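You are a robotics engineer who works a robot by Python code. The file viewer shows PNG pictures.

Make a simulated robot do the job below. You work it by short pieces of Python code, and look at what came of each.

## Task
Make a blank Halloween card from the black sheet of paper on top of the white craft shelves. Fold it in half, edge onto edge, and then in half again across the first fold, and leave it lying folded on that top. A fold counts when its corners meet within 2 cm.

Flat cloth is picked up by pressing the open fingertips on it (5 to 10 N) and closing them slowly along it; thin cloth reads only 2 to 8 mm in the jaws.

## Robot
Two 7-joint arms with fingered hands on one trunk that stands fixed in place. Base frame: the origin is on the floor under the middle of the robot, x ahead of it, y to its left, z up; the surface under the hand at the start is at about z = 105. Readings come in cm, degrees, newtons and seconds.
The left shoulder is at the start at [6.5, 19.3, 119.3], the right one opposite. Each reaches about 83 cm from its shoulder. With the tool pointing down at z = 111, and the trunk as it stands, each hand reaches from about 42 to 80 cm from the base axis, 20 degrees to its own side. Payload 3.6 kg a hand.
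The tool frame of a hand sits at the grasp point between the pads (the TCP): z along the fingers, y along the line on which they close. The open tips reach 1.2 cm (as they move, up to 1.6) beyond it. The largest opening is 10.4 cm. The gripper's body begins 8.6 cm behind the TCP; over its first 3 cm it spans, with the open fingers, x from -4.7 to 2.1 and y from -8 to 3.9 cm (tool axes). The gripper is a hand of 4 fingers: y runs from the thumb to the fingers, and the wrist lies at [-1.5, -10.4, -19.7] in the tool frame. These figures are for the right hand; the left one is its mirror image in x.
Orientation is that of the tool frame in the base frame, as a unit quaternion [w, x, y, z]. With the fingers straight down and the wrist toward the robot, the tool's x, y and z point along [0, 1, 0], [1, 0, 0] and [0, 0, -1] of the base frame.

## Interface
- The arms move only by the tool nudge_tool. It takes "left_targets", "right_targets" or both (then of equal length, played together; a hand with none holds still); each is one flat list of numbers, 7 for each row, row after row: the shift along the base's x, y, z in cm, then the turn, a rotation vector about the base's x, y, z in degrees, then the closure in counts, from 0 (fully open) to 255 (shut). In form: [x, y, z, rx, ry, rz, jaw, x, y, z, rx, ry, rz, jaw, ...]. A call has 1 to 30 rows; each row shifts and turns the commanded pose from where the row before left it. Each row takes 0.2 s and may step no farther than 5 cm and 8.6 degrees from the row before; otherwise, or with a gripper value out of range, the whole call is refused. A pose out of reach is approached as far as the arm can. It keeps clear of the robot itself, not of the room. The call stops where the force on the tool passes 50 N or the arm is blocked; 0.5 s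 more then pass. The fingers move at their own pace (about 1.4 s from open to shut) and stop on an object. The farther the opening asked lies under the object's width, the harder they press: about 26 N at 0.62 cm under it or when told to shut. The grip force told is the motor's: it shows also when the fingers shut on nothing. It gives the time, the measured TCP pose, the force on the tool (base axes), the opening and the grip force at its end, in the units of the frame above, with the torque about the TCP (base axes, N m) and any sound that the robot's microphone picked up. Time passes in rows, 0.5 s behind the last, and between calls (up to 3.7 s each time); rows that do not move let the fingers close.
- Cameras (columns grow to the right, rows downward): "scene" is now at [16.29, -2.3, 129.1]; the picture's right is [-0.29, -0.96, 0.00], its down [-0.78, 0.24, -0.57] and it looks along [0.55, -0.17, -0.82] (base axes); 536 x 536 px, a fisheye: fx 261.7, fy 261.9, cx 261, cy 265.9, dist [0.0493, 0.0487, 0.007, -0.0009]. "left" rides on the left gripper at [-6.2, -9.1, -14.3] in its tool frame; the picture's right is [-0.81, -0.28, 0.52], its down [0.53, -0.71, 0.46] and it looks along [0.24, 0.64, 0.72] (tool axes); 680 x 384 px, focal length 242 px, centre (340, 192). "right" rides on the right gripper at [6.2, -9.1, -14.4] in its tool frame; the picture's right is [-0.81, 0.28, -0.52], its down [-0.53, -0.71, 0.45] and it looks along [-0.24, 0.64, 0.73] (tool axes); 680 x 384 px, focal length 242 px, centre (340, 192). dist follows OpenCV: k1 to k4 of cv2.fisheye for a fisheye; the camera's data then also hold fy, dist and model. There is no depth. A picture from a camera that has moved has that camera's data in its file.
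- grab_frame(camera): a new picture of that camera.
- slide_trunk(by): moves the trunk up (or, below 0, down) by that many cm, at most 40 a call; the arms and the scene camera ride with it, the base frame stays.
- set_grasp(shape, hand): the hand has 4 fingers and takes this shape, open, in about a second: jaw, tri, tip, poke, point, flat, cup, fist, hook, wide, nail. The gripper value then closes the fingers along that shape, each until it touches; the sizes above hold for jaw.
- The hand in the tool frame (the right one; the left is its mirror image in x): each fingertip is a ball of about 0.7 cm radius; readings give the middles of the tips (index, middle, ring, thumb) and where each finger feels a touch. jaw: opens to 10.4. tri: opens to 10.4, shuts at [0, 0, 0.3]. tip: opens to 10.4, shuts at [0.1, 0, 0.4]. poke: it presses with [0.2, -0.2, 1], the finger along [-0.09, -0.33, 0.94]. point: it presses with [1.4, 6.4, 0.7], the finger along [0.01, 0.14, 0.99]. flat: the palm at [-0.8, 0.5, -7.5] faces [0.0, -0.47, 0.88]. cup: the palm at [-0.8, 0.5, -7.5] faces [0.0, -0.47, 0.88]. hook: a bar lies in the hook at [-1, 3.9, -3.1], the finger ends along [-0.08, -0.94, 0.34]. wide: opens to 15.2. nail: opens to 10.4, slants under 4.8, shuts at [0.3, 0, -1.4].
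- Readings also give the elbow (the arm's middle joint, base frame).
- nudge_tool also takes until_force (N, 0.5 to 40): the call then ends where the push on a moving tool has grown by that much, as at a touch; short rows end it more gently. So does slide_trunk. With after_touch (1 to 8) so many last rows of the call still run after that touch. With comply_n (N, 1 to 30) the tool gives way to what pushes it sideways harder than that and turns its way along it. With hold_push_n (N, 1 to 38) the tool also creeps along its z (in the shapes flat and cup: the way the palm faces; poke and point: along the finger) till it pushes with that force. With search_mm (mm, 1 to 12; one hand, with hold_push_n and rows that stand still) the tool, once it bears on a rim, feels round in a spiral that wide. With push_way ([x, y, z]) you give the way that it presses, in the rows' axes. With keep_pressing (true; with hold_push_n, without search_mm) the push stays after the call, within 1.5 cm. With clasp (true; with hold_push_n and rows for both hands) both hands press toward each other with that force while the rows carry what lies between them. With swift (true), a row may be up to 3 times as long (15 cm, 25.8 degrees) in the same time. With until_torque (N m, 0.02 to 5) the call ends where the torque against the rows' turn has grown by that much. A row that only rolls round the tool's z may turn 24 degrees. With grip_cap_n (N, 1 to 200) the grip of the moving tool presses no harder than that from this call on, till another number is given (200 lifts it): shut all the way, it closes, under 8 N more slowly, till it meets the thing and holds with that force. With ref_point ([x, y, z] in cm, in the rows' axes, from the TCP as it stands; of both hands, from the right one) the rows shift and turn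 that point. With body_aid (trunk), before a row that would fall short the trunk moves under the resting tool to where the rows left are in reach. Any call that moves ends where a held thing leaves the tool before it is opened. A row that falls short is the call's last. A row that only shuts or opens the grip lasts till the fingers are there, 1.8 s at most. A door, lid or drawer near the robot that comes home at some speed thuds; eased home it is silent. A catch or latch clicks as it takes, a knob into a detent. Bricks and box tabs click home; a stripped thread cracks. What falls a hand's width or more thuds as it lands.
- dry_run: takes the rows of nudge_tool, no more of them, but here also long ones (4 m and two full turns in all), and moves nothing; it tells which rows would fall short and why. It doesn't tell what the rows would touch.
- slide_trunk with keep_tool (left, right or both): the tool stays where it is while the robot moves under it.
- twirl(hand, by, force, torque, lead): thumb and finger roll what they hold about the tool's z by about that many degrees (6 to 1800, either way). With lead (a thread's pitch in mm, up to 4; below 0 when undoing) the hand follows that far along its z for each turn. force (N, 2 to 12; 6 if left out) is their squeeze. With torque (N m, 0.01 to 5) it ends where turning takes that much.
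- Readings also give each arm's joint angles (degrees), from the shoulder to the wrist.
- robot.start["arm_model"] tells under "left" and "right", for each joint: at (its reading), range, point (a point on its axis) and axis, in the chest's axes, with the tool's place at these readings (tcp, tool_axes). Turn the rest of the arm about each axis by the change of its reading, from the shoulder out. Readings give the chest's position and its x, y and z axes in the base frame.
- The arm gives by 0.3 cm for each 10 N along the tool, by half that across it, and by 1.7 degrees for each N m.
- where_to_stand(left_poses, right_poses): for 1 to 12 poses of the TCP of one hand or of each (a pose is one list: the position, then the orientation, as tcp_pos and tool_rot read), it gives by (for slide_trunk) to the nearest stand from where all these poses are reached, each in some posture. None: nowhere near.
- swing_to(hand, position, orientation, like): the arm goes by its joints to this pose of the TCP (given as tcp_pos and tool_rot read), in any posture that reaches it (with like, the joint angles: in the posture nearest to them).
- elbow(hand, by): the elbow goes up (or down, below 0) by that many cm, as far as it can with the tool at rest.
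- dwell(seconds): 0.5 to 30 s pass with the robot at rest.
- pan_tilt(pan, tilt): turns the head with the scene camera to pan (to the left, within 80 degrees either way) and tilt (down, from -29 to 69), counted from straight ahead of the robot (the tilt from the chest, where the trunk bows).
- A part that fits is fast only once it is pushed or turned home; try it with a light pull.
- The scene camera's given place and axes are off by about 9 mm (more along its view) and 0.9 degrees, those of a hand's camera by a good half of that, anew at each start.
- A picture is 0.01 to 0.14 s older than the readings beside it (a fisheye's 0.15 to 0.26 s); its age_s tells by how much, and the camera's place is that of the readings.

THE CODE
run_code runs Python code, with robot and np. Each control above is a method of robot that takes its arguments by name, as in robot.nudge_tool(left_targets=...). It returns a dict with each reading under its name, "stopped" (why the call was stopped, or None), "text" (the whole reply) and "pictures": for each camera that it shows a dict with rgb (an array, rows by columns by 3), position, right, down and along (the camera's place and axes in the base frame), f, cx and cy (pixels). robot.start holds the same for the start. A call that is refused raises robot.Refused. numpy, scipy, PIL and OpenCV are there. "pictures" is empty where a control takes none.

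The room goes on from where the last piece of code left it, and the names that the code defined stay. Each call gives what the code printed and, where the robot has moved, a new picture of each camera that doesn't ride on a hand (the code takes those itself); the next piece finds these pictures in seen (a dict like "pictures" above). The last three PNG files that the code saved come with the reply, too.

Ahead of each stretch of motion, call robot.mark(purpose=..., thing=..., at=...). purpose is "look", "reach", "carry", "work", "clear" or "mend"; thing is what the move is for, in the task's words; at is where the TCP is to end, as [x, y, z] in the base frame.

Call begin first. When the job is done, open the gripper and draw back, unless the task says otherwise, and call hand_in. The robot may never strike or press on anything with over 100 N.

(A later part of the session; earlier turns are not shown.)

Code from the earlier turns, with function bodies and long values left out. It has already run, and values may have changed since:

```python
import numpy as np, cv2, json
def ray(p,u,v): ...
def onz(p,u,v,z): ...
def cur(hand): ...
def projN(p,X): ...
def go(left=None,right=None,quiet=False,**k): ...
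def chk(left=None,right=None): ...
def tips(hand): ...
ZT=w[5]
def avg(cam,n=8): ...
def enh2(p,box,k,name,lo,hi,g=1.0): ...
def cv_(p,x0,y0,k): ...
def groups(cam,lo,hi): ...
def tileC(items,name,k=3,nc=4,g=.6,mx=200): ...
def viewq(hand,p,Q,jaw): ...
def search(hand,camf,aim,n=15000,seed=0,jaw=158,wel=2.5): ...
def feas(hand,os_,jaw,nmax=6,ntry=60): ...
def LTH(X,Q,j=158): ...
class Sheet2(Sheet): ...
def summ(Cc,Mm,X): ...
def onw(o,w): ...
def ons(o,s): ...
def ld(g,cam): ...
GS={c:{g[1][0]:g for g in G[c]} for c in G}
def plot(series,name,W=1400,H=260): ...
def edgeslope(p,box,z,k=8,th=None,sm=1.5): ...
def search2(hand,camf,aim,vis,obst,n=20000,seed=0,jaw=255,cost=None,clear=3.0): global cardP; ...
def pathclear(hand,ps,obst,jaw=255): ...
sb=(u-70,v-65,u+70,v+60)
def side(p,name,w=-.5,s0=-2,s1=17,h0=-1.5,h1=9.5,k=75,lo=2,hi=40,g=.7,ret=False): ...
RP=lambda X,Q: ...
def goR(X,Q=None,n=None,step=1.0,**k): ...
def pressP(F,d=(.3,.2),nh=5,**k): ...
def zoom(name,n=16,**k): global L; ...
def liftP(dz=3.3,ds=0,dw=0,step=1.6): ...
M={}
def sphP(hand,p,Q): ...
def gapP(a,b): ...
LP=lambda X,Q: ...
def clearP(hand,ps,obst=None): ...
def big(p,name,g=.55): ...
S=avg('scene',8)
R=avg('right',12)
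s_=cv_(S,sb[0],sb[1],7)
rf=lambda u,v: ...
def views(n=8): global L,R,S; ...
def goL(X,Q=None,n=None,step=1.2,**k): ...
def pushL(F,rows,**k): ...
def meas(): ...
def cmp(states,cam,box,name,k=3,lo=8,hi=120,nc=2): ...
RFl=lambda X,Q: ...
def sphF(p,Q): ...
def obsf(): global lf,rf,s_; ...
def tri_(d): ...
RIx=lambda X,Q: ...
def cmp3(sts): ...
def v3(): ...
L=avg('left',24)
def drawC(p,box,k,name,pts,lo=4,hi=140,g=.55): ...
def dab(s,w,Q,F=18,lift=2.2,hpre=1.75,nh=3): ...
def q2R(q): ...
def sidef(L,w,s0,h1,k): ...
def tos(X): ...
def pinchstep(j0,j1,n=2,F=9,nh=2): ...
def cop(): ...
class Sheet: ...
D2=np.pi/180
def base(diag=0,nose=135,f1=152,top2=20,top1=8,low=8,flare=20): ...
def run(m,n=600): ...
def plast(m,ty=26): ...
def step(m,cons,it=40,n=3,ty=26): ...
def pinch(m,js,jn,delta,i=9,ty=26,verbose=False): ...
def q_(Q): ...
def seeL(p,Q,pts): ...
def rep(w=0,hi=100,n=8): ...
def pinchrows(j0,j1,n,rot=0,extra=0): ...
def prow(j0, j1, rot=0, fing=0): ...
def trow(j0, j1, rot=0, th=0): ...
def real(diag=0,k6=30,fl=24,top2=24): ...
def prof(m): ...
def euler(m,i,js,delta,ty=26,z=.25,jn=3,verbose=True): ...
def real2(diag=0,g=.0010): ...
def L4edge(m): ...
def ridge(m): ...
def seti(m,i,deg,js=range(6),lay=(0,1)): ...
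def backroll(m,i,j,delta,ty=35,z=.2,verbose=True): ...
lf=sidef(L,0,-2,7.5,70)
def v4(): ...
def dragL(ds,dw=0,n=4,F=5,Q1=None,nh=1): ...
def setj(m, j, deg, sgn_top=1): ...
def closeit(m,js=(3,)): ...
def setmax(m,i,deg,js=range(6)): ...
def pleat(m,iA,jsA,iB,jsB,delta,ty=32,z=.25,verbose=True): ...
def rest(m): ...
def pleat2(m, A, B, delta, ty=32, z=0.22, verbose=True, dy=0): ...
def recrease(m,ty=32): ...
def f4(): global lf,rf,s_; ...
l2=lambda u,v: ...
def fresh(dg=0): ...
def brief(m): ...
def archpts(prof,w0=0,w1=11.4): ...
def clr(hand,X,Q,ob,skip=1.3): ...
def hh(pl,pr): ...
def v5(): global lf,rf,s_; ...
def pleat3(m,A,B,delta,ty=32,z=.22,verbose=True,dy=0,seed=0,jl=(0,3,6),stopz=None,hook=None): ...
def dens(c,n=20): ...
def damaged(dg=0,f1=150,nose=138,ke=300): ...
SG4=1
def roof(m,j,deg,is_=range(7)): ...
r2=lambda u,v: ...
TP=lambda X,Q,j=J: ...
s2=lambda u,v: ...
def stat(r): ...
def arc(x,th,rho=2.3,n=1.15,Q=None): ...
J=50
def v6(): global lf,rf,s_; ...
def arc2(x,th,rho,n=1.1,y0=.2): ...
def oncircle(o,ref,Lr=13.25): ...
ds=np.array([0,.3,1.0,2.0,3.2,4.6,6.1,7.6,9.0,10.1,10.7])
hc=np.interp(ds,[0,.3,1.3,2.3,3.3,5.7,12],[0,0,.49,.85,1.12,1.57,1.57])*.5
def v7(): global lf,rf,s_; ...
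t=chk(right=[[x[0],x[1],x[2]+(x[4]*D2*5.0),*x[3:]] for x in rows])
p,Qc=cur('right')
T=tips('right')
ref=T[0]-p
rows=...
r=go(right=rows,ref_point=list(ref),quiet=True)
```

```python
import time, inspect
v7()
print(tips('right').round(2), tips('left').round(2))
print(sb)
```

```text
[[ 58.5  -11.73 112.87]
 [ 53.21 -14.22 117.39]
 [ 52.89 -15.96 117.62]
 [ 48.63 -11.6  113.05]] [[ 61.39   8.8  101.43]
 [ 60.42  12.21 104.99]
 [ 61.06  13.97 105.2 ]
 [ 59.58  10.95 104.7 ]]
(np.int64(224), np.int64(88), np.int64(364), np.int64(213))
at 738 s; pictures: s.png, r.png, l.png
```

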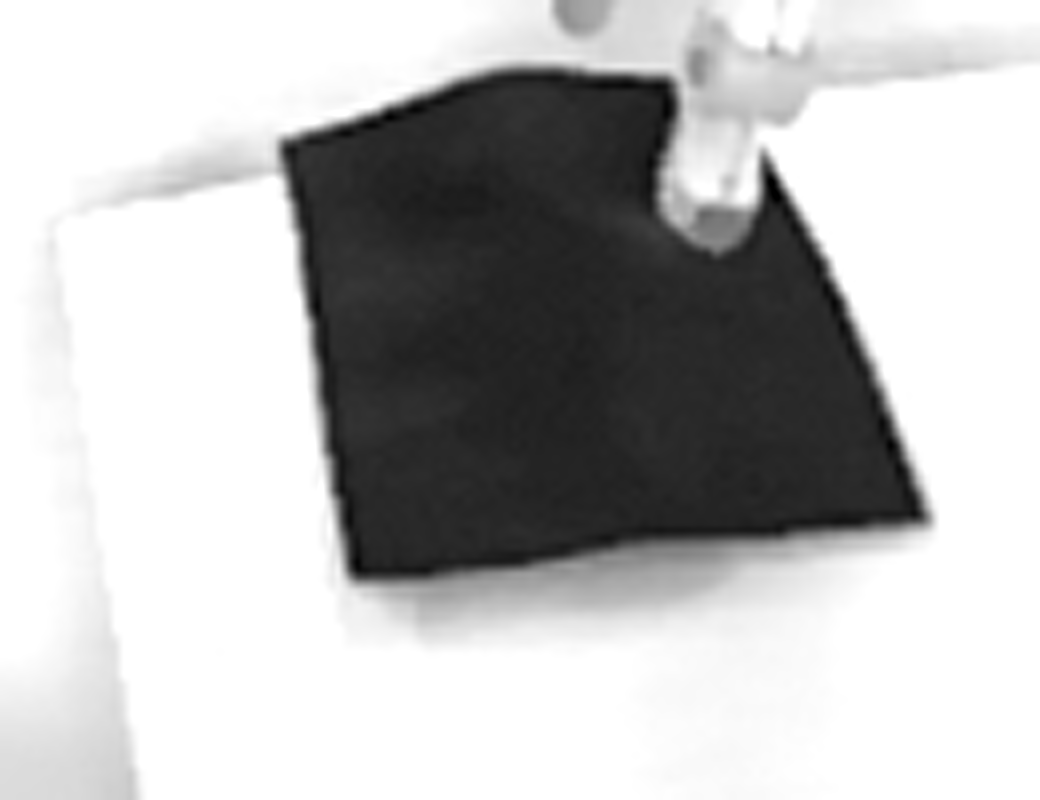

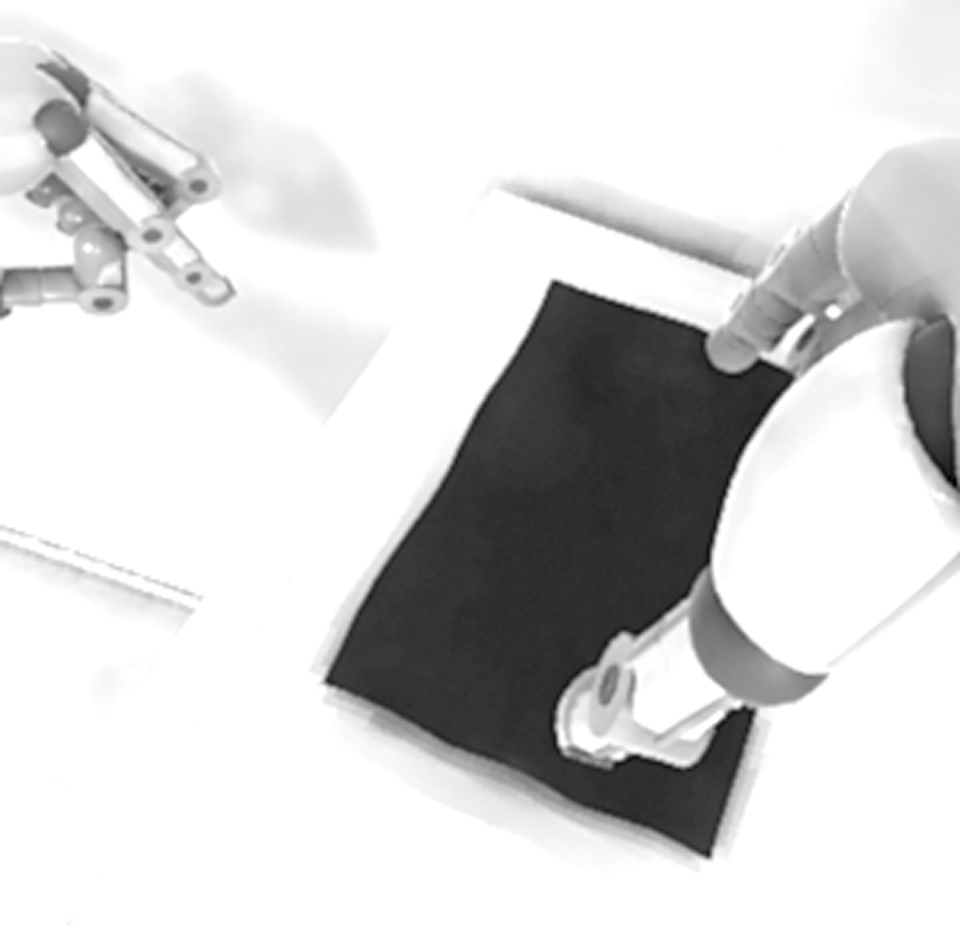

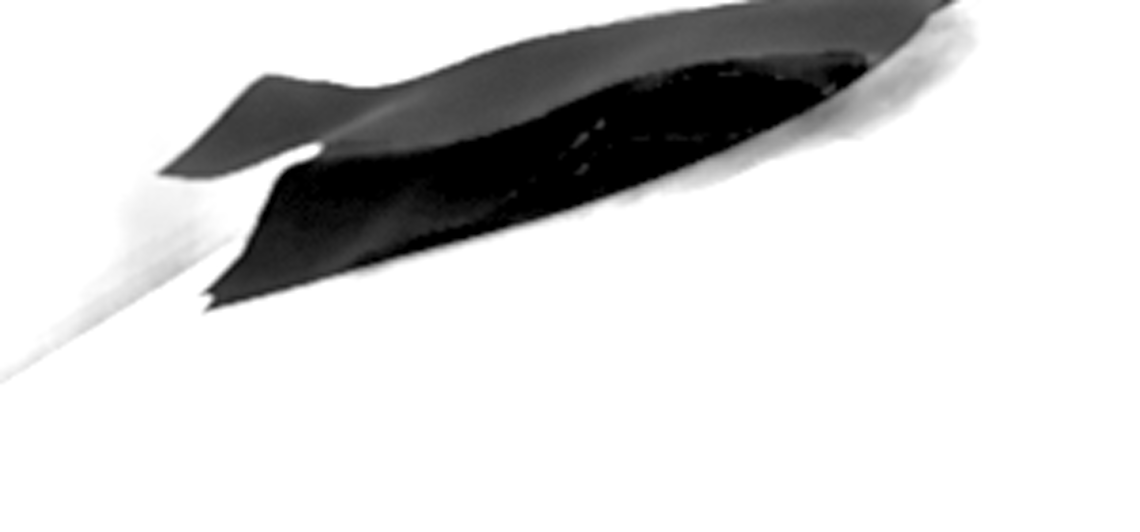

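```python
tri_({'c4':(s_(280,145),rf(553,281),lf(157,173)),'nl':(s_(352,580),rf(324,683)),'nr':(s_(933,523),rf(712,858))})
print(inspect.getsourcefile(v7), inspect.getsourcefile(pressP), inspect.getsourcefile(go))
print(onz(*lf(204,310),ZT+.05) if True else '')
```

```text
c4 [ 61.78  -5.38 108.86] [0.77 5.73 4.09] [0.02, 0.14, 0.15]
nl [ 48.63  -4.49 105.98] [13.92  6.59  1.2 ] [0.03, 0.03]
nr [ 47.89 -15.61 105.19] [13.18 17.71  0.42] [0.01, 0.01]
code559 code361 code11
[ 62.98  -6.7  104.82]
at 738 s; pictures: none, as the robot has not moved
```

```python
import linecache,re
ks=[k for k in linecache.cache if k.startswith('code')]
ks.sort(key=lambda k:int(k[4:]))
print(len(ks),ks[:3],ks[-3:])
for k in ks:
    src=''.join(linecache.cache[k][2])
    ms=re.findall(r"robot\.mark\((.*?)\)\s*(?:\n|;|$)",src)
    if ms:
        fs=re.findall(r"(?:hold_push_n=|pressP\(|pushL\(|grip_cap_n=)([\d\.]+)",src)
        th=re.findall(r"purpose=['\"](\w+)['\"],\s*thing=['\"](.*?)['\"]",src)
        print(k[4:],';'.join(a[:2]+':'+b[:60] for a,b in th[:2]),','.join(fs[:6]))
```

```text
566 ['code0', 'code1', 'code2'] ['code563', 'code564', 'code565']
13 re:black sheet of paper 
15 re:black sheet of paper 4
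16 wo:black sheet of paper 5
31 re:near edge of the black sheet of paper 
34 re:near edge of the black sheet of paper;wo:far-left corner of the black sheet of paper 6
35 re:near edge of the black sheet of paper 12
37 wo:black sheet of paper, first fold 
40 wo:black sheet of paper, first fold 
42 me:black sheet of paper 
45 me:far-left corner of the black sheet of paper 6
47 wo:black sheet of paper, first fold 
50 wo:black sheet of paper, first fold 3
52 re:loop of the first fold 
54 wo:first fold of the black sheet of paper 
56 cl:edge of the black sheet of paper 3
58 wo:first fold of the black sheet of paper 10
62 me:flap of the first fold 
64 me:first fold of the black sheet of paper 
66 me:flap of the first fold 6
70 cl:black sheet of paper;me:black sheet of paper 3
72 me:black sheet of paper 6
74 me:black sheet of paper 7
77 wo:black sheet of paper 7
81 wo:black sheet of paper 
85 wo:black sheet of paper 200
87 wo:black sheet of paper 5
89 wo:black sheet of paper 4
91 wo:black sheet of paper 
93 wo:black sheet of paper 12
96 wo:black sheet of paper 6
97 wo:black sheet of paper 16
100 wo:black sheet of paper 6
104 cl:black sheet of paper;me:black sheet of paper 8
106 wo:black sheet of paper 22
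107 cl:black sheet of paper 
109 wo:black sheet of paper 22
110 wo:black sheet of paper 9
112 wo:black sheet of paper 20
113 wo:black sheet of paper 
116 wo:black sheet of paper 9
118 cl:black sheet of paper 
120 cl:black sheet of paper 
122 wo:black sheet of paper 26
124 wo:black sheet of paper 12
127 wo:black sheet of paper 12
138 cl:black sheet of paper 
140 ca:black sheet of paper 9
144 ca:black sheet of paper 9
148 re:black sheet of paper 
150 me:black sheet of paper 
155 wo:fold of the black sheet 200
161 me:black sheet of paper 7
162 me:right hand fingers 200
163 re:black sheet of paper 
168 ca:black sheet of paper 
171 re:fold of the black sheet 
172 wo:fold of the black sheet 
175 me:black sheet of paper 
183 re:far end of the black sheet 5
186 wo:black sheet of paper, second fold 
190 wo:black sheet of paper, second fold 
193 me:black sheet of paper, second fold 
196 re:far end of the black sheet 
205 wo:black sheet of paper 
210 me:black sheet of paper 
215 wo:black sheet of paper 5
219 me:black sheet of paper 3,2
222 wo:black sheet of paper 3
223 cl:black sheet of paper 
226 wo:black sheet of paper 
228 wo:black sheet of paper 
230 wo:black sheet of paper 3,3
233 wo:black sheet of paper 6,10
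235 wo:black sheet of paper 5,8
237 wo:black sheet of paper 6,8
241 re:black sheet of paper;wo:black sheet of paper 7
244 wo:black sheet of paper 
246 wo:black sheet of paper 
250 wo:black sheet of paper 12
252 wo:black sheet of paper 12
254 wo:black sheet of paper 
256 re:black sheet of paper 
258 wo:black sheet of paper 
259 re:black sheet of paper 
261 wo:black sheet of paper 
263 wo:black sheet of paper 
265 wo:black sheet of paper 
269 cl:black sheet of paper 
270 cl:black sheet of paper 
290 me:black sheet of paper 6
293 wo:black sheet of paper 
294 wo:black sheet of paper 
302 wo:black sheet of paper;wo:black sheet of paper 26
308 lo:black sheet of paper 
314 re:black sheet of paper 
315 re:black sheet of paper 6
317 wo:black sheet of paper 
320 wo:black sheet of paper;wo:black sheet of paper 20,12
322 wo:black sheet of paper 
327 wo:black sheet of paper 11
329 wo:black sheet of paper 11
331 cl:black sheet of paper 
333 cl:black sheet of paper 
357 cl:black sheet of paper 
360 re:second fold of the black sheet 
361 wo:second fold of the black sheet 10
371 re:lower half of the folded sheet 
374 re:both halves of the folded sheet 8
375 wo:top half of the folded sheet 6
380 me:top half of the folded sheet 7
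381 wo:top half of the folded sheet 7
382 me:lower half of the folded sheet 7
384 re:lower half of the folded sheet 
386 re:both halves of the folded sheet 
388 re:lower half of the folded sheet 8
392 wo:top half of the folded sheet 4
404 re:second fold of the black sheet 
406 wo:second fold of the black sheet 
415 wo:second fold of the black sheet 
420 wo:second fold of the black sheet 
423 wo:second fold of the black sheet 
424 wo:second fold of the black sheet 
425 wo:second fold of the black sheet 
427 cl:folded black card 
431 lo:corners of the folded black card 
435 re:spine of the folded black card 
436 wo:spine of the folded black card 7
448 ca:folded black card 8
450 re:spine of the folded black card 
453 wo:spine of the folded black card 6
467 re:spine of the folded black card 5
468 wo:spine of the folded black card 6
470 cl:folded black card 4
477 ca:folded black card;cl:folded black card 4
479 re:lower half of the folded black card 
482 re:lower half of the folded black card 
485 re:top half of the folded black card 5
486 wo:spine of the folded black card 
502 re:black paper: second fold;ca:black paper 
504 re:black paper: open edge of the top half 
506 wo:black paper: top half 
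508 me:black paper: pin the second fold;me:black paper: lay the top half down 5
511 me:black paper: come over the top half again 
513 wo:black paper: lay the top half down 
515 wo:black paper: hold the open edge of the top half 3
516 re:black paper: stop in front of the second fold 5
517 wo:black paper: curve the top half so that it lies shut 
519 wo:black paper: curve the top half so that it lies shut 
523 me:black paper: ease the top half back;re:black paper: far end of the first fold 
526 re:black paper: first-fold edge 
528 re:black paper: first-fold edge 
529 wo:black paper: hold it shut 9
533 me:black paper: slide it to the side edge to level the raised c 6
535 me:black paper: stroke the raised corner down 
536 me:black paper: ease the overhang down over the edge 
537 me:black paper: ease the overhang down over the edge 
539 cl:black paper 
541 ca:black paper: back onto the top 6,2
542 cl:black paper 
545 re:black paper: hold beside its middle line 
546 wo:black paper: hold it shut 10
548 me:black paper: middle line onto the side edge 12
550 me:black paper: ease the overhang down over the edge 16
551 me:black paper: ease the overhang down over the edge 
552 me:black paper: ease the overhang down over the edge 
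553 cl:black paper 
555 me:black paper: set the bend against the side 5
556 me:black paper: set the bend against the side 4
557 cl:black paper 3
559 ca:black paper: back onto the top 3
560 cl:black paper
at 738 s; pictures: none, as the robot has not moved
```

```python
tri_({'crest':(s_(515,68),lf(268,75))})
print('ridge end',oncircle(s_(735,88),M['nr']).round(2), oncircle(s_(735,88),M['nr'],13.0).round(2))
S=avg('scene',16); L=avg('left',24); R=avg('right',16)
enh2(L,(380,20,640,150),5,'l.png',0,45,.55)
enh2(S,(185,110,295,195),10,'s.png',18,50,1.)
enh2(R,(210,160,380,370),5,'r.png',12,45,1.)
print(L['position'],R['position'],S['position'])
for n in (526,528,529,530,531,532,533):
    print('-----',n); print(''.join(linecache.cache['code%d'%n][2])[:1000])
```

```text
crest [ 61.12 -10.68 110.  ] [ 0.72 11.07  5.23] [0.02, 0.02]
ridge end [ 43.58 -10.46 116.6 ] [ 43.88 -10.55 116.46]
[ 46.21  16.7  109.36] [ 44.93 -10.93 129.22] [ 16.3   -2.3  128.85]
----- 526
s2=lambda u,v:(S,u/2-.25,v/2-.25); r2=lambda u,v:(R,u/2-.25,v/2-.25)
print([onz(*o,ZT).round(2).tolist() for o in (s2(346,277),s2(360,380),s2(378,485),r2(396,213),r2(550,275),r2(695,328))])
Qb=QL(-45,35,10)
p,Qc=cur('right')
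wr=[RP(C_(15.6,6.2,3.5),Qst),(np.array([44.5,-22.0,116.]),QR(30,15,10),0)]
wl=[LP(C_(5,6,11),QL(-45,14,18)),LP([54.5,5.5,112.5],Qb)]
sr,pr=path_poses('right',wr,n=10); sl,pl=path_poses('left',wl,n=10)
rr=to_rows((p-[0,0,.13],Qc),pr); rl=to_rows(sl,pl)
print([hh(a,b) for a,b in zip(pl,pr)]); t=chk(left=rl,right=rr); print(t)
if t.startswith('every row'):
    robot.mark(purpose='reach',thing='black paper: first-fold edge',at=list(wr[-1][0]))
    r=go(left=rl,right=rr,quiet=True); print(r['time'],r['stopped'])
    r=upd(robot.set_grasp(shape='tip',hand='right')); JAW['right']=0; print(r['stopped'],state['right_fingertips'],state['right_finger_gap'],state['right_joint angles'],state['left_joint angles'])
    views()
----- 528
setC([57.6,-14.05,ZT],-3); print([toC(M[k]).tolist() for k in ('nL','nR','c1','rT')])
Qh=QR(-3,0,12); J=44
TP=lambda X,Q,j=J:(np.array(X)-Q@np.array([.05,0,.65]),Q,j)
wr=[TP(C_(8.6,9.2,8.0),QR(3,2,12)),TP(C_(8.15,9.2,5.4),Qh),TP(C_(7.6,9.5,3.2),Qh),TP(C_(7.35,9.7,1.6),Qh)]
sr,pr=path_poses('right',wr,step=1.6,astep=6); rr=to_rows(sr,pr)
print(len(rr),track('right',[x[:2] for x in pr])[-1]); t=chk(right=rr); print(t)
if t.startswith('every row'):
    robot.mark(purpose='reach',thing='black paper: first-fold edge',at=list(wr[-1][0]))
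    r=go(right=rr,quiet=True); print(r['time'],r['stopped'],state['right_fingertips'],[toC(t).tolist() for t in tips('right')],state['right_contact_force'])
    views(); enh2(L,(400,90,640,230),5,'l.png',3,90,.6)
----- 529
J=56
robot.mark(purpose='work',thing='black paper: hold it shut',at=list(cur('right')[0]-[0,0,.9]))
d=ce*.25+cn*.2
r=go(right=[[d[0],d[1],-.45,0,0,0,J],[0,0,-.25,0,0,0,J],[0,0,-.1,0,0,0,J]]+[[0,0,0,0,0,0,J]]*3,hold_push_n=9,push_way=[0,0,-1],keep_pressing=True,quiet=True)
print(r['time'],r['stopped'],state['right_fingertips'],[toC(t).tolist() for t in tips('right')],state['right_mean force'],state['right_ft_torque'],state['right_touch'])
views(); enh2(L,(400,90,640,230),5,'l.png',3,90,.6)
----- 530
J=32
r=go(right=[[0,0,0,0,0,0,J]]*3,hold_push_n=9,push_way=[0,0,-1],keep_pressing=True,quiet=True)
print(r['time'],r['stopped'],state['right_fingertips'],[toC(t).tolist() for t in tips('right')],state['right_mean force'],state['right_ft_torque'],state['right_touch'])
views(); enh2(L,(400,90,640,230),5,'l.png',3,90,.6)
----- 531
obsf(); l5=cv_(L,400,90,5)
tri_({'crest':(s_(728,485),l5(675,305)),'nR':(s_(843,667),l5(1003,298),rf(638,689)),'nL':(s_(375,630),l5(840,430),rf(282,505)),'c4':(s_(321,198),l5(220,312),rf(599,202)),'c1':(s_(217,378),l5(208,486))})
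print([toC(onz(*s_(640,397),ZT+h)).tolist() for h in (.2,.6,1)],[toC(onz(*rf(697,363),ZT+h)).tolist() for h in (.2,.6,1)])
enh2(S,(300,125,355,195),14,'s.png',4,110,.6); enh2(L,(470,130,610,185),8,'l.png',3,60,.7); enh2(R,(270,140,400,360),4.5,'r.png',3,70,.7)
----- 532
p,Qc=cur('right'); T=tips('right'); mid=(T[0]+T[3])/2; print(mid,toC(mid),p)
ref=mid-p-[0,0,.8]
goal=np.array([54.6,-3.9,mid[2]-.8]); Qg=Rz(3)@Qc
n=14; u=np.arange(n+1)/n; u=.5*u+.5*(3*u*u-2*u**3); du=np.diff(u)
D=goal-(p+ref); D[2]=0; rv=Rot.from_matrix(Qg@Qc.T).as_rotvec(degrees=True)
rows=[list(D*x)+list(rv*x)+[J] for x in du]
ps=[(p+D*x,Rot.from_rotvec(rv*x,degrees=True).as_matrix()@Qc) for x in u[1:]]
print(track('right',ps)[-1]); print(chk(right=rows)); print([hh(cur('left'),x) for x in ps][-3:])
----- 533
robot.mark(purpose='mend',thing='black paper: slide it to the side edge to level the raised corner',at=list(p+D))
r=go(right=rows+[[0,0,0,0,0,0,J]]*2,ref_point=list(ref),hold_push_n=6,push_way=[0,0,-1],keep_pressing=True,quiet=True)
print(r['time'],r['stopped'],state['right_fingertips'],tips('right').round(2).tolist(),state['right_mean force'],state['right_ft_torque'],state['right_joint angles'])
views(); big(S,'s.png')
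at 738 s; pictures: l.png, s.png, r.png
```

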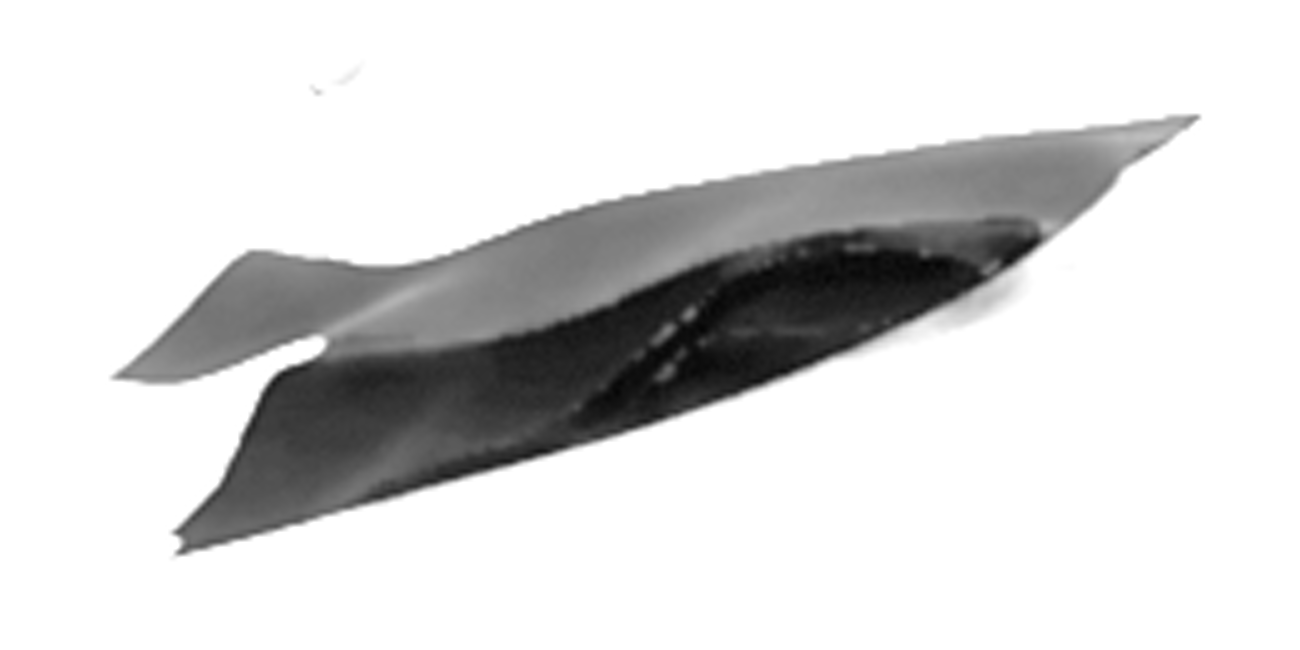

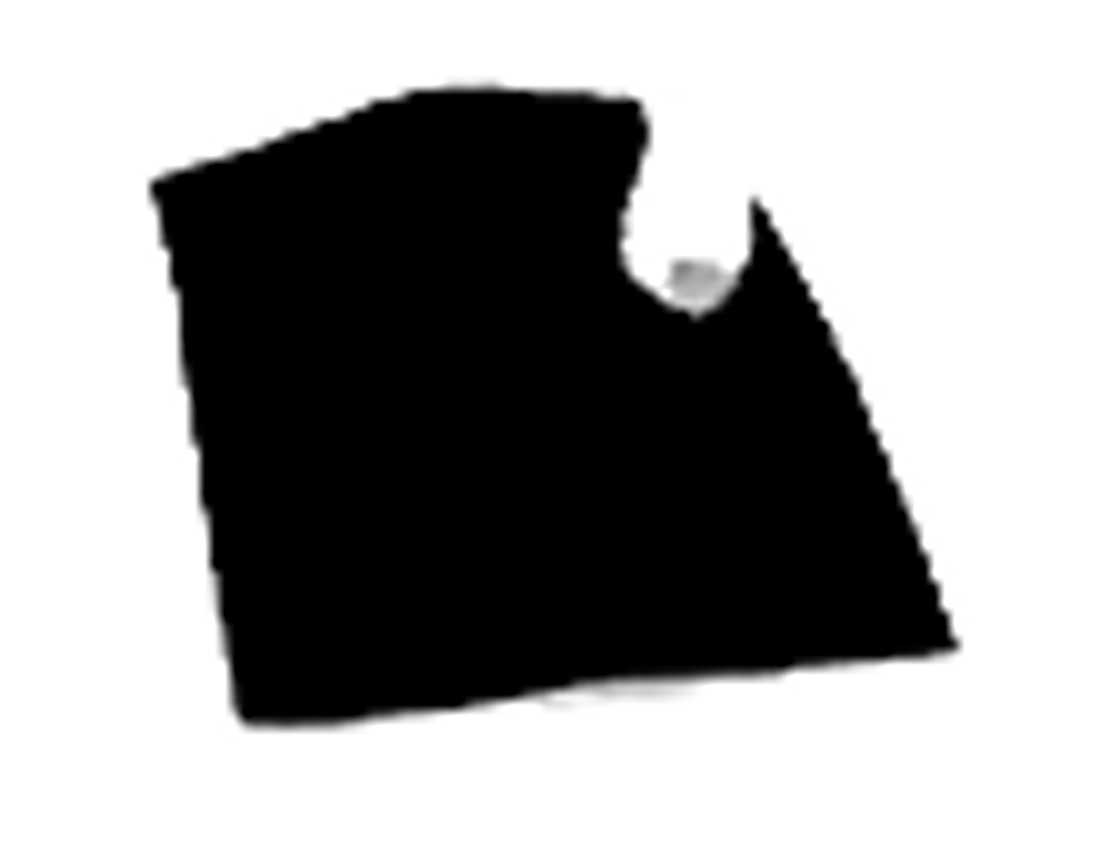

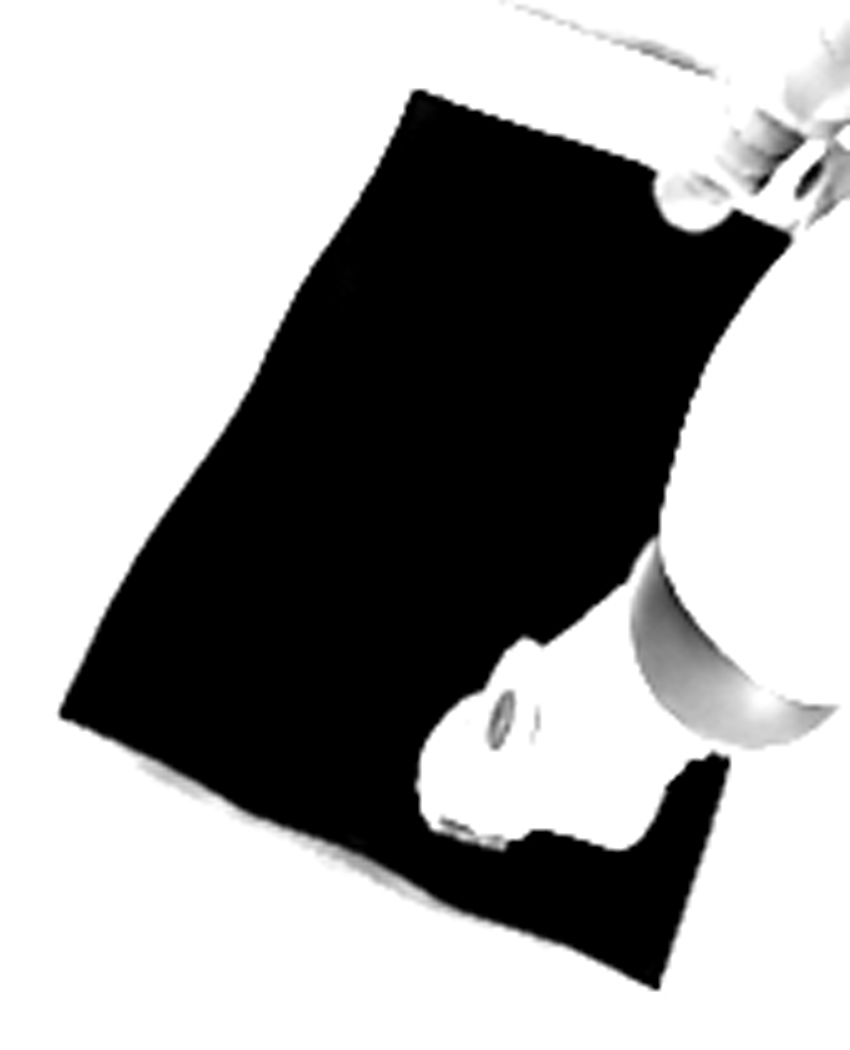

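```python
l5=cv_(L,380,20,5)
o,d=ray(*s_(735,88)); d=d/np.linalg.norm(d)
for t in np.arange(47,55,.5):
    X=o+d*t; print(t,X.round(2),np.linalg.norm(X-M['nr']).round(2),np.linalg.norm(X-M['crest']).round(2))
tri_({'nl':(s_(352,580),rf(324,683),l5(1040,243)),'nr':(s_(933,523),rf(712,858),l5(1198,116))})
def ony(ob,y):
    o,d=ray(*ob); return o+d*(y-o[1])/d[1]
for nm,pts in (('L4',[(1000,220),(850,232),(720,258),(600,310),(500,340),(330,358),(250,360),(170,385),(113,377)]),('L3',[(990,275),(900,250),(770,262),(720,290),(640,360),(570,415),(340,505),(173,535)]),('L1',[(990,283),(850,350),(600,435),(340,510),(176,555)])):
    print(nm,[ (ony(l5(*p),-4.5-.9*i/len(pts))[[0,2]]-[0,ZT]).round(1).tolist() for i,p in enumerate(pts)])
```

```text
47.0 [ 57.66 -14.67 110.27] 11.04 5.29
47.5 [ 58.1  -14.8  110.07] 11.34 5.11
48.0 [ 58.54 -14.93 109.88] 11.65 4.98
48.5 [ 58.98 -15.06 109.68] 11.97 4.89
49.0 [ 59.42 -15.2  109.48] 12.3 4.85
49.5 [ 59.86 -15.33 109.28] 12.64 4.87
50.0 [ 60.3  -15.46 109.09] 13.0 4.93
50.5 [ 60.74 -15.59 108.89] 13.36 5.05
51.0 [ 61.18 -15.72 108.69] 13.73 5.21
51.5 [ 61.62 -15.85 108.49] 14.12 5.41
52.0 [ 62.06 -15.99 108.29] 14.5 5.65
52.5 [ 62.5  -16.12 108.1 ] 14.9 5.92
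53.0 [ 62.94 -16.25 107.9 ] 15.3 6.22
53.5 [ 63.38 -16.38 107.7 ] 15.7 6.54
54.0 [ 63.82 -16.51 107.5 ] 16.11 6.89
54.5 [ 64.26 -16.64 107.31] 16.53 7.25
nl [ 48.74  -4.47 105.86] [13.81  6.56  1.09] [0.04, 0.1, 0.08]
nr [ 48.05 -15.64 105.13] [13.02 17.72  0.35] [0.04, 0.15, 0.18]
L4 [[49.1, 1.5], [50.4, 1.9], [51.8, 2.2], [53.3, 2.1], [54.7, 2.2], [57.4, 2.9], [58.8, 3.4], [60.5, 3.6], [61.7, 4.2]]
L3 [[49.3, 0.9], [50.0, 1.5], [51.3, 1.9], [51.9, 1.8], [53.0, 1.2], [54.1, 0.7], [58.1, 0.4], [61.7, 0.8]]
L1 [[49.3, 0.8], [50.7, 0.5], [53.7, 0.3], [58.0, 0.3], [61.7, 0.4]]
at 738 s; pictures: none, as the robot has not moved
```

```python
print(SG4)
def state_(m):
    X=m.X; z=lambda i,j:X[m.id(i,j),2]
    print(' L4 left',[round(z(i,0),1) for i in range(7,15)],'\n L3 left',[round(z(i,12),1) for i in range(7,15)],'\n ridge  ',[round(z(i,6),1) for i in range(7,15)],'\n far L4 ',[round(z(14,j),1) for j in range(7)],'far L3',[round(z(14,12-j),1) for j in range(7)],'\n nose   ',[round(z(7,j),1) for j in range(7)],'far L1',[round(z(0,j),1) for j in range(7)])
    print(' ',brief(m))
np.set_printoptions(legacy='1.25')
for dg in (0,1,2):
  for ke in (300,2000):
    t0=time.time()
    m=base(diag=dg,top2=24,top1=5,low=6,flare=0,f1=150,nose=138); m.g=.001; m.ke=ke
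    m.seti(9,8,range(4,6)); m.seti(11,-15,range(4),lay=(0,)); m.seti(1,6)
    roof(m,3,32); m.solve(500); print(dg,ke,round(time.time()-t0,1)); state_(m)
```

```text
1
0 300 3.4
 L4 left [1.4, 1.8, 2.1, 1.9, 1.8, 2.1, 2.4, 2.7] 
 L3 left [1.4, 1.8, 1.9, 1.4, 1.1, 0.9, 0.9, 0.9] 
 ridge   [0.2, 0.7, 1.0, 1.2, 1.4, 1.6, 1.8, 2.0] 
 far L4  [2.7, 2.9, 3.3, 3.8, 3.3, 2.7, 2.0] far L3 [0.9, 1.2, 1.6, 2.1, 1.9, 1.8, 2.0] 
 nose    [1.4, 1.3, 1.3, 1.3, 0.9, 0.5, 0.2] far L1 [0.0, 0.3, 0.6, 0.9, 0.4, 0.1, 0.0]
  d14 2.69 (plan 0.6) d12 0.85 d34 1.82 d23 0.12 dr 2.06 max 3.8 L4 [138, 5, 19, 0, -10, 0, 0]
0 2000 4.0
 L4 left [1.4, 1.7, 1.9, 1.6, 1.6, 1.9, 2.1, 2.3] 
 L3 left [1.4, 1.7, 1.8, 1.2, 1.0, 0.9, 0.8, 0.8] 
 ridge   [0.1, 0.4, 0.6, 0.7, 0.9, 1.0, 1.2, 1.3] 
 far L4  [2.3, 2.6, 2.9, 3.3, 2.8, 2.1, 1.3] far L3 [0.8, 1.1, 1.5, 2.0, 1.6, 1.3, 1.3] 
 nose    [1.4, 1.5, 1.5, 1.5, 1.0, 0.6, 0.1] far L1 [0.1, 0.4, 0.8, 1.1, 0.5, 0.1, 0.0]
  d14 2.32 (plan 0.6) d12 0.78 d34 1.52 d23 0.06 dr 1.35 max 3.3 L4 [138, 5, 19, 0, -10, 0, 0]
1 300 2.7
 L4 left [1.1, 1.6, 2.0, 1.8, 1.7, 2.0, 2.2, 2.5] 
 L3 left [1.1, 1.6, 1.9, 1.4, 1.1, 1.0, 1.0, 1.0] 
 ridge   [0.5, 1.0, 1.3, 1.4, 1.5, 1.7, 1.9, 2.0] 
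 far L4  [2.5, 2.8, 3.1, 3.6, 3.1, 2.6, 2.0] far L3 [1.0, 1.3, 1.7, 2.2, 1.8, 1.8, 2.0] 
 nose    [1.1, 1.1, 1.2, 1.2, 1.0, 0.8, 0.5] far L1 [0.1, 0.3, 0.6, 0.9, 0.3, 0.1, 0.0]
  d14 2.42 (plan 0.2) d12 0.49 d34 1.51 d23 0.48 dr 2.00 max 3.6 L4 [138, 5, 19, 0, -10, 0, 0]
1 2000 3.0
 L4 left [1.1, 1.4, 1.7, 1.5, 1.3, 1.5, 1.7, 1.8] 
 L3 left [1.1, 1.4, 1.7, 1.2, 0.9, 0.7, 0.6, 0.6] 
 ridge   [0.4, 0.7, 0.9, 0.9, 1.0, 1.1, 1.2, 1.3] 
 far L4  [1.8, 2.1, 2.5, 2.9, 2.4, 1.9, 1.3] far L3 [0.6, 0.9, 1.3, 1.8, 1.4, 1.2, 1.3] 
 nose    [1.1, 1.2, 1.4, 1.5, 1.1, 0.8, 0.4] far L1 [0.1, 0.5, 0.9, 1.3, 0.7, 0.2, 0.0]
  d14 1.77 (plan 0.2) d12 0.46 d34 1.25 d23 0.18 dr 1.32 max 2.9 L4 [138, 5, 19, 0, -10, 0, 0]
2 300 4.0
 L4 left [1.1, 1.5, 1.9, 1.7, 1.5, 1.7, 1.8, 1.9] 
 L3 left [1.1, 1.4, 1.4, 0.9, 0.5, 0.3, 0.2, 0.1] 
 ridge   [0.5, 0.7, 0.9, 0.8, 0.9, 0.9, 0.9, 1.0] 
 far L4  [1.9, 2.2, 2.5, 2.8, 2.2, 1.6, 1.0] far L3 [0.1, 0.5, 1.0, 1.5, 1.1, 0.9, 1.0] 
 nose    [1.1, 1.3, 1.5, 1.7, 1.3, 0.9, 0.5] far L1 [0.0, 0.4, 0.7, 1.1, 0.5, 0.1, 0.0]
  d14 1.89 (plan 0.2) d12 0.15 d34 1.78 d23 0.13 dr 0.93 max 2.8 L4 [138, 5, 19, 0, -10, 0, 0]
2 2000 3.6
 L4 left [1.1, 1.4, 1.7, 1.6, 1.4, 1.6, 1.7, 1.8] 
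 L3 left [1.1, 1.3, 1.3, 0.8, 0.5, 0.4, 0.3, 0.2] 
 ridge   [0.4, 0.6, 0.7, 0.7, 0.7, 0.7, 0.7, 0.7] 
 far L4  [1.8, 2.1, 2.4, 2.7, 2.1, 1.5, 0.7] far L3 [0.2, 0.6, 1.1, 1.6, 1.2, 0.8, 0.7] 
 nose    [1.1, 1.4, 1.6, 1.9, 1.4, 0.9, 0.4] far L1 [0.0, 0.5, 1.0, 1.4, 0.7, 0.2, -0.0]
  d14 1.75 (plan 0.2) d12 0.10 d34 1.61 d23 0.15 dr 0.74 max 2.7 L4 [138, 5, 19, 0, -10, 0, 0]
at 738 s; pictures: none, as the robot has not moved
```

```python
import copy
names='noseL noseR f1 t8 t9 t9r t10 t11 t11_3 roof low'.split()
p0=np.array([135,135,150,5,24,5,0,-15,0,30,6.]); sg=np.array([8,12,8,10,10,8,10,10,10,6,6.])
def mk(p,dg,kn,X=None,ke=1000):
    m=Sheet(diag=dg); m.g=.001; m.ke=ke
    def seti(i,deg,js=range(6),lay=(0,1)):
        if 0 in lay: m.t0[m.line_i(i,js)]=deg*D2
        if 1 in lay: m.t0[m.line_i(i,[11-j for j in js])]=-deg*D2
    for j in range(6): seti(7,p[0]+(p[1]-p[0])*j/5,[j])
    m.k[m.line_i(7)]*=kn; m.t0[m.line_j(6)]=p[2]*D2
    seti(8,p[3],range(4)); seti(9,p[4],range(4)); seti(9,p[5],range(4,6)); seti(10,p[6],range(4),(0,)); seti(11,p[7],range(4),(0,)); seti(11,p[8],range(4),(1,)); seti(6,p[10]); seti(5,p[10])
    roof(m,3,p[9]); m.seti=seti
    if X is not None: m.X=X.copy()
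    return m
def obsv(m):
    z=lambda i,j:m.X[m.id(i,j),2]
    return np.array([z(i,0) for i in range(7,15)]+[z(i,12) for i in range(8,15)]+[z(14,6),z(14,3),z(7,6),z(14,6),z(14,0)])
yo=np.array([1.0,1.8,2.1,2.05,2.4,3.0,3.5,4.0, 1.6,1.6,.8,.5,.4,.4,.5, 4.2,5.1,.3,4.2,4.0])
FIT={}
def fit(dg,kn,iters=3):
    p=p0.copy(); m=mk(p,dg,kn); m.solve(400); X=m.X
    for it in range(iters):
        y=obsv(m); Jm=[]
        for k in range(len(p)):
            q=p.copy(); q[k]+=3; mm=mk(q,dg,kn,X); mm.solve(40); Jm.append((obsv(mm)-y)/3)
        Jm=np.array(Jm).T/.25; A=np.vstack([Jm,np.diag(1/sg)]); b=np.r_[(yo-y)/.25,(p0-p)/sg]
        p=p+np.linalg.lstsq(A,b,rcond=None)[0]*.8; m=mk(p,dg,kn,X); m.solve(300); X=m.X
    FIT[dg,kn]=(p,X); print(dg,kn,dict(zip(names,p.round(0))),'rms',np.sqrt(np.mean((obsv(m)-yo)**2)).round(2)); state_(m)
t0=time.time(); fit(0,1.); print(time.time()-t0)
```

```text
0 1.0 {'noseL': 150.0, 'noseR': 125.0, 'f1': 144.0, 't8': 27.0, 't9': 24.0, 't9r': 15.0, 't10': -7.0, 't11': -26.0, 't11_3': -3.0, 'roof': 30.0, 'low': 12.0} rms 0.44
 L4 left [0.8, 1.8, 2.2, 2.1, 2.2, 3.0, 3.5, 4.0] 
 L3 left [0.8, 1.8, 1.9, 1.5, 1.3, 1.3, 1.3, 1.4] 
 ridge   [0.2, 1.4, 2.2, 2.6, 3.0, 3.4, 3.8, 4.1] 
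 far L4  [4.0, 4.3, 4.7, 5.2, 4.9, 4.6, 4.1] far L3 [1.4, 1.8, 2.3, 3.0, 3.1, 3.5, 4.1] 
 nose    [0.8, 0.7, 0.7, 0.6, 0.5, 0.3, 0.2] far L1 [-0.0, 0.1, 0.3, 0.7, 0.3, 0.2, 0.4]
  d14 4.03 (plan 0.7) d12 1.33 d34 2.63 d23 0.49 dr 3.79 max 5.2 L4 [137, 18, 21, -5, -18, 0, 0]
13.874831914901733
at 738 s; pictures: none, as the robot has not moved
```

```python
fit(1,1.); fit(2,1.)
```

```text
1 1.0 {'noseL': 160.0, 'noseR': 130.0, 'f1': 131.0, 't8': 17.0, 't9': 29.0, 't9r': 6.0, 't10': 3.0, 't11': -18.0, 't11_3': -0.0, 'roof': 32.0, 'low': 8.0} rms 1.1
 L4 left [0.9, 1.7, 2.5, 2.7, 3.0, 3.8, 4.5, 5.2] 
 L3 left [0.9, 1.7, 2.1, 1.9, 1.9, 2.1, 2.4, 2.7] 
 ridge   [0.5, 1.2, 1.9, 2.5, 3.1, 3.8, 4.4, 5.0] 
 far L4  [5.2, 5.6, 6.0, 6.4, 6.0, 5.6, 5.0] far L3 [2.7, 3.0, 3.5, 4.1, 4.0, 4.4, 5.0] 
 nose    [0.9, 0.9, 0.8, 0.8, 0.7, 0.6, 0.5] far L1 [-0.0, 0.2, 0.5, 0.8, 0.2, 0.1, 0.3]
  d14 5.30 (plan 0.7) d12 1.71 d34 2.60 d23 1.06 dr 4.72 max 6.4 L4 [145, 11, 22, 2, -12, 0, 0]
2 1.0 {'noseL': 152.0, 'noseR': 131.0, 'f1': 148.0, 't8': 20.0, 't9': 19.0, 't9r': 10.0, 't10': -11.0, 't11': -17.0, 't11_3': 4.0, 'roof': 33.0, 'low': 10.0} rms 0.47
 L4 left [1.0, 1.8, 2.4, 2.5, 2.6, 3.2, 3.6, 4.1] 
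 L3 left [1.0, 1.8, 1.8, 1.4, 1.3, 1.1, 1.1, 1.2] 
 ridge   [0.5, 1.3, 1.8, 2.1, 2.4, 2.7, 3.0, 3.4] 
 far L4  [4.1, 4.4, 4.7, 5.0, 4.4, 3.9, 3.4] far L3 [1.2, 1.5, 2.1, 2.8, 2.7, 2.9, 3.4] 
 nose    [1.0, 1.0, 1.0, 1.0, 0.8, 0.6, 0.5] far L1 [-0.0, 0.2, 0.5, 0.9, 0.4, 0.2, 0.4]
  d14 4.14 (plan 0.4) d12 1.16 d34 2.95 d23 0.21 dr 3.01 max 5.0 L4 [141, 14, 16, -7, -11, 0, 0]
at 738 s; pictures: none, as the robot has not moved
```

```python
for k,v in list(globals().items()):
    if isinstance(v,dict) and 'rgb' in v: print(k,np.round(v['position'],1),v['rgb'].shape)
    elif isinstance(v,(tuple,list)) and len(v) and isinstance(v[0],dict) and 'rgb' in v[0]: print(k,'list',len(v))
import os,glob
print(sorted((round(os.path.getmtime(f)-time.time()),f) for f in glob.glob('*.png')))
```

```text
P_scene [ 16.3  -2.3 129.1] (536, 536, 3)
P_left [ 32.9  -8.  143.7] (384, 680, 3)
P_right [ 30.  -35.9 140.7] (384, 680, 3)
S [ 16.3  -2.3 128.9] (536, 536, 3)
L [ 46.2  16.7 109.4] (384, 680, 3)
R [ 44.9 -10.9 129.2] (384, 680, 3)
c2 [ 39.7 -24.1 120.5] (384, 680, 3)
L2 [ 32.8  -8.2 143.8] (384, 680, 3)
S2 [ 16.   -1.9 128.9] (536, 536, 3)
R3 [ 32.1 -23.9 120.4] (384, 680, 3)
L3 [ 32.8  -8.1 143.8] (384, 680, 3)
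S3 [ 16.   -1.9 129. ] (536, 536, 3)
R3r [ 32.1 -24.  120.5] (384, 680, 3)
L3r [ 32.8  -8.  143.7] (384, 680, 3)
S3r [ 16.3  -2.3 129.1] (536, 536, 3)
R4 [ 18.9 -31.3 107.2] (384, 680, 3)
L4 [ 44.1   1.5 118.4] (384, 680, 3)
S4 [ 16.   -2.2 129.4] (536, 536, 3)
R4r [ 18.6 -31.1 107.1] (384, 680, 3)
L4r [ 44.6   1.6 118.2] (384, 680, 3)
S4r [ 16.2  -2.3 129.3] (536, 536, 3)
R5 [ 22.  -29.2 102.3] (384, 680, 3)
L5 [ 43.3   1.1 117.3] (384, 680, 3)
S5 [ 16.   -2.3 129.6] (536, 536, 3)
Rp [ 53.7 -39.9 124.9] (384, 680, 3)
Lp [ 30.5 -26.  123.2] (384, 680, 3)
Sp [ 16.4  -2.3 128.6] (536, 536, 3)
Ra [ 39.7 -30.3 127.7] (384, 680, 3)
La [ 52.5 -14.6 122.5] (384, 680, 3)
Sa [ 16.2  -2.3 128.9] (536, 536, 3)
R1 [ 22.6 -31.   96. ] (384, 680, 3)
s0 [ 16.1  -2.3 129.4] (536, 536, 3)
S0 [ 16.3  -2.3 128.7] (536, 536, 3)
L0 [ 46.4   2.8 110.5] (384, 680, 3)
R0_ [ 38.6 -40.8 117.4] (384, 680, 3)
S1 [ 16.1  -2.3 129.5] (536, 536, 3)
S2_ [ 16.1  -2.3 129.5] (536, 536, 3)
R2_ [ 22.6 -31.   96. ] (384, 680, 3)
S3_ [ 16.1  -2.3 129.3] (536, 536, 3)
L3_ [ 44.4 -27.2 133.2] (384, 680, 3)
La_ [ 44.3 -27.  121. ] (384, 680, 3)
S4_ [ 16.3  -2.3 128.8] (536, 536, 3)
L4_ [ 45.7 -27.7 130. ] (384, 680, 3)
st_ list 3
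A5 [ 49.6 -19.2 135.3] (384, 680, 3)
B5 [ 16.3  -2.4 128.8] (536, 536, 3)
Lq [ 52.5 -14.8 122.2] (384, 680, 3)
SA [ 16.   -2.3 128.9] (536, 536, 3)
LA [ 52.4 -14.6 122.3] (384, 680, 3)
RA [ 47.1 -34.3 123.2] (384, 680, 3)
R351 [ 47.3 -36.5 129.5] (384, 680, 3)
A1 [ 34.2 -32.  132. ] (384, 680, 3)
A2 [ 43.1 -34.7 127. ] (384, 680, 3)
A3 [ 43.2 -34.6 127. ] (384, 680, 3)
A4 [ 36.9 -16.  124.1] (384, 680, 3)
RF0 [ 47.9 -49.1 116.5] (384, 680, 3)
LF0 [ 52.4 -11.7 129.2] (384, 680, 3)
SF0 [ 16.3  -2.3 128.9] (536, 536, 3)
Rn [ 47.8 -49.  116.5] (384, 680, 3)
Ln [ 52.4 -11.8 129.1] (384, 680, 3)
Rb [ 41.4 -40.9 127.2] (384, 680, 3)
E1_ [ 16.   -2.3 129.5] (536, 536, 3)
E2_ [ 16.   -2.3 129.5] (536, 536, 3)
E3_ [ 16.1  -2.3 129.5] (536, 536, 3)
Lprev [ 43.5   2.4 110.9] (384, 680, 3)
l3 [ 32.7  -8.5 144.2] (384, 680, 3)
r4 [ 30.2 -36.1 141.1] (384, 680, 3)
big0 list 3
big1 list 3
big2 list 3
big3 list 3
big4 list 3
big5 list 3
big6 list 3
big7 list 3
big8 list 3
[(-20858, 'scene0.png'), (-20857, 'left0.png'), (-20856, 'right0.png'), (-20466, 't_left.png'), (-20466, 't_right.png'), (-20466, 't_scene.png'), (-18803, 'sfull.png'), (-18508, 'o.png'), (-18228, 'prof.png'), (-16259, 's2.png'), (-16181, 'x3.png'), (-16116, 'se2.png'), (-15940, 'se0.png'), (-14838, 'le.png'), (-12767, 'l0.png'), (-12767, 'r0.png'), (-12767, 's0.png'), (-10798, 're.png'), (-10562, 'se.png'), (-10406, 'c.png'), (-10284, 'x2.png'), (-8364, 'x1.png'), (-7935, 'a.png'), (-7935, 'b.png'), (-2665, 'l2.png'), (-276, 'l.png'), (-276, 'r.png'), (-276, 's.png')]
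at 738 s; pictures: none, as the robot has not moved
```

```python
print(sorted(GS['scene']))
sel=[n for n in sorted(GS['scene']) if 1460<n<2500][::3][:12]
items=[]
for n in sel:
    p=ld(GS['scene'][n],'scene'); u,v=projN(p,np.array([50,-20,ZT+2])).astype(int); u=np.clip(u,100,436); v=np.clip(v,75,460)
    items.append((n,p,(u-100,v-75,u+100,v+75)))
tileC(items,'a.png',k=2,nc=4)
sel=[n for n in sorted(GS['left']) if 1460<n<2700][::3][:9]
tileC([(n,ld(GS['left'][n],'left'),(100,0,640,384)) for n in sel],'b.png',k=1,nc=3)
```

```text
[0, 41, 54, 91, 128, 165, 168, 181, 185, 188, 194, 205, 217, 242, 249, 254, 264, 269, 276, 281, 288, 292, 296, 302, 307, 312, 319, 325, 332, 337, 342, 349, 356, 362, 367, 372, 376, 383, 389, 393, 396, 400, 405, 423, 435, 440, 446, 453, 460, 466, 473, 480, 486, 493, 497, 499, 504, 520, 527, 532, 563, 569, 576, 582, 588, 593, 597, 602, 618, 635, 642, 648, 652, 657, 661, 664, 669, 675, 686, 689, 694, 698, 702, 706, 714, 724, 758, 777, 815, 819, 824, 830, 835, 840, 844, 851, 878, 883, 892, 897, 924, 931, 937, 946, 964, 970, 980, 992, 996, 1003, 1007, 1010, 1019, 1024, 1042, 1057, 1062, 1080, 1090, 1096, 1114, 1126, 1131, 1149, 1162, 1168, 1186, 1199, 1217, 1229, 1247, 1259, 1264, 1271, 1289, 1301, 1319, 1331, 1349, 1361, 1366, 1373, 1384, 1388, 1406, 1418, 1423, 1430, 1440, 1453, 1460, 1466, 1473, 1479, 1494, 1501, 1510, 1540, 1546, 1600, 1604, 1610, 1616, 1672, 1677, 1681, 1729, 1732, 1750, 1754, 1757, 1760, 1776, 1794, 1814, 1832, 1850, 1869, 1944, 1982, 2001]
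at 738 s; pictures: a.png, b.png
```

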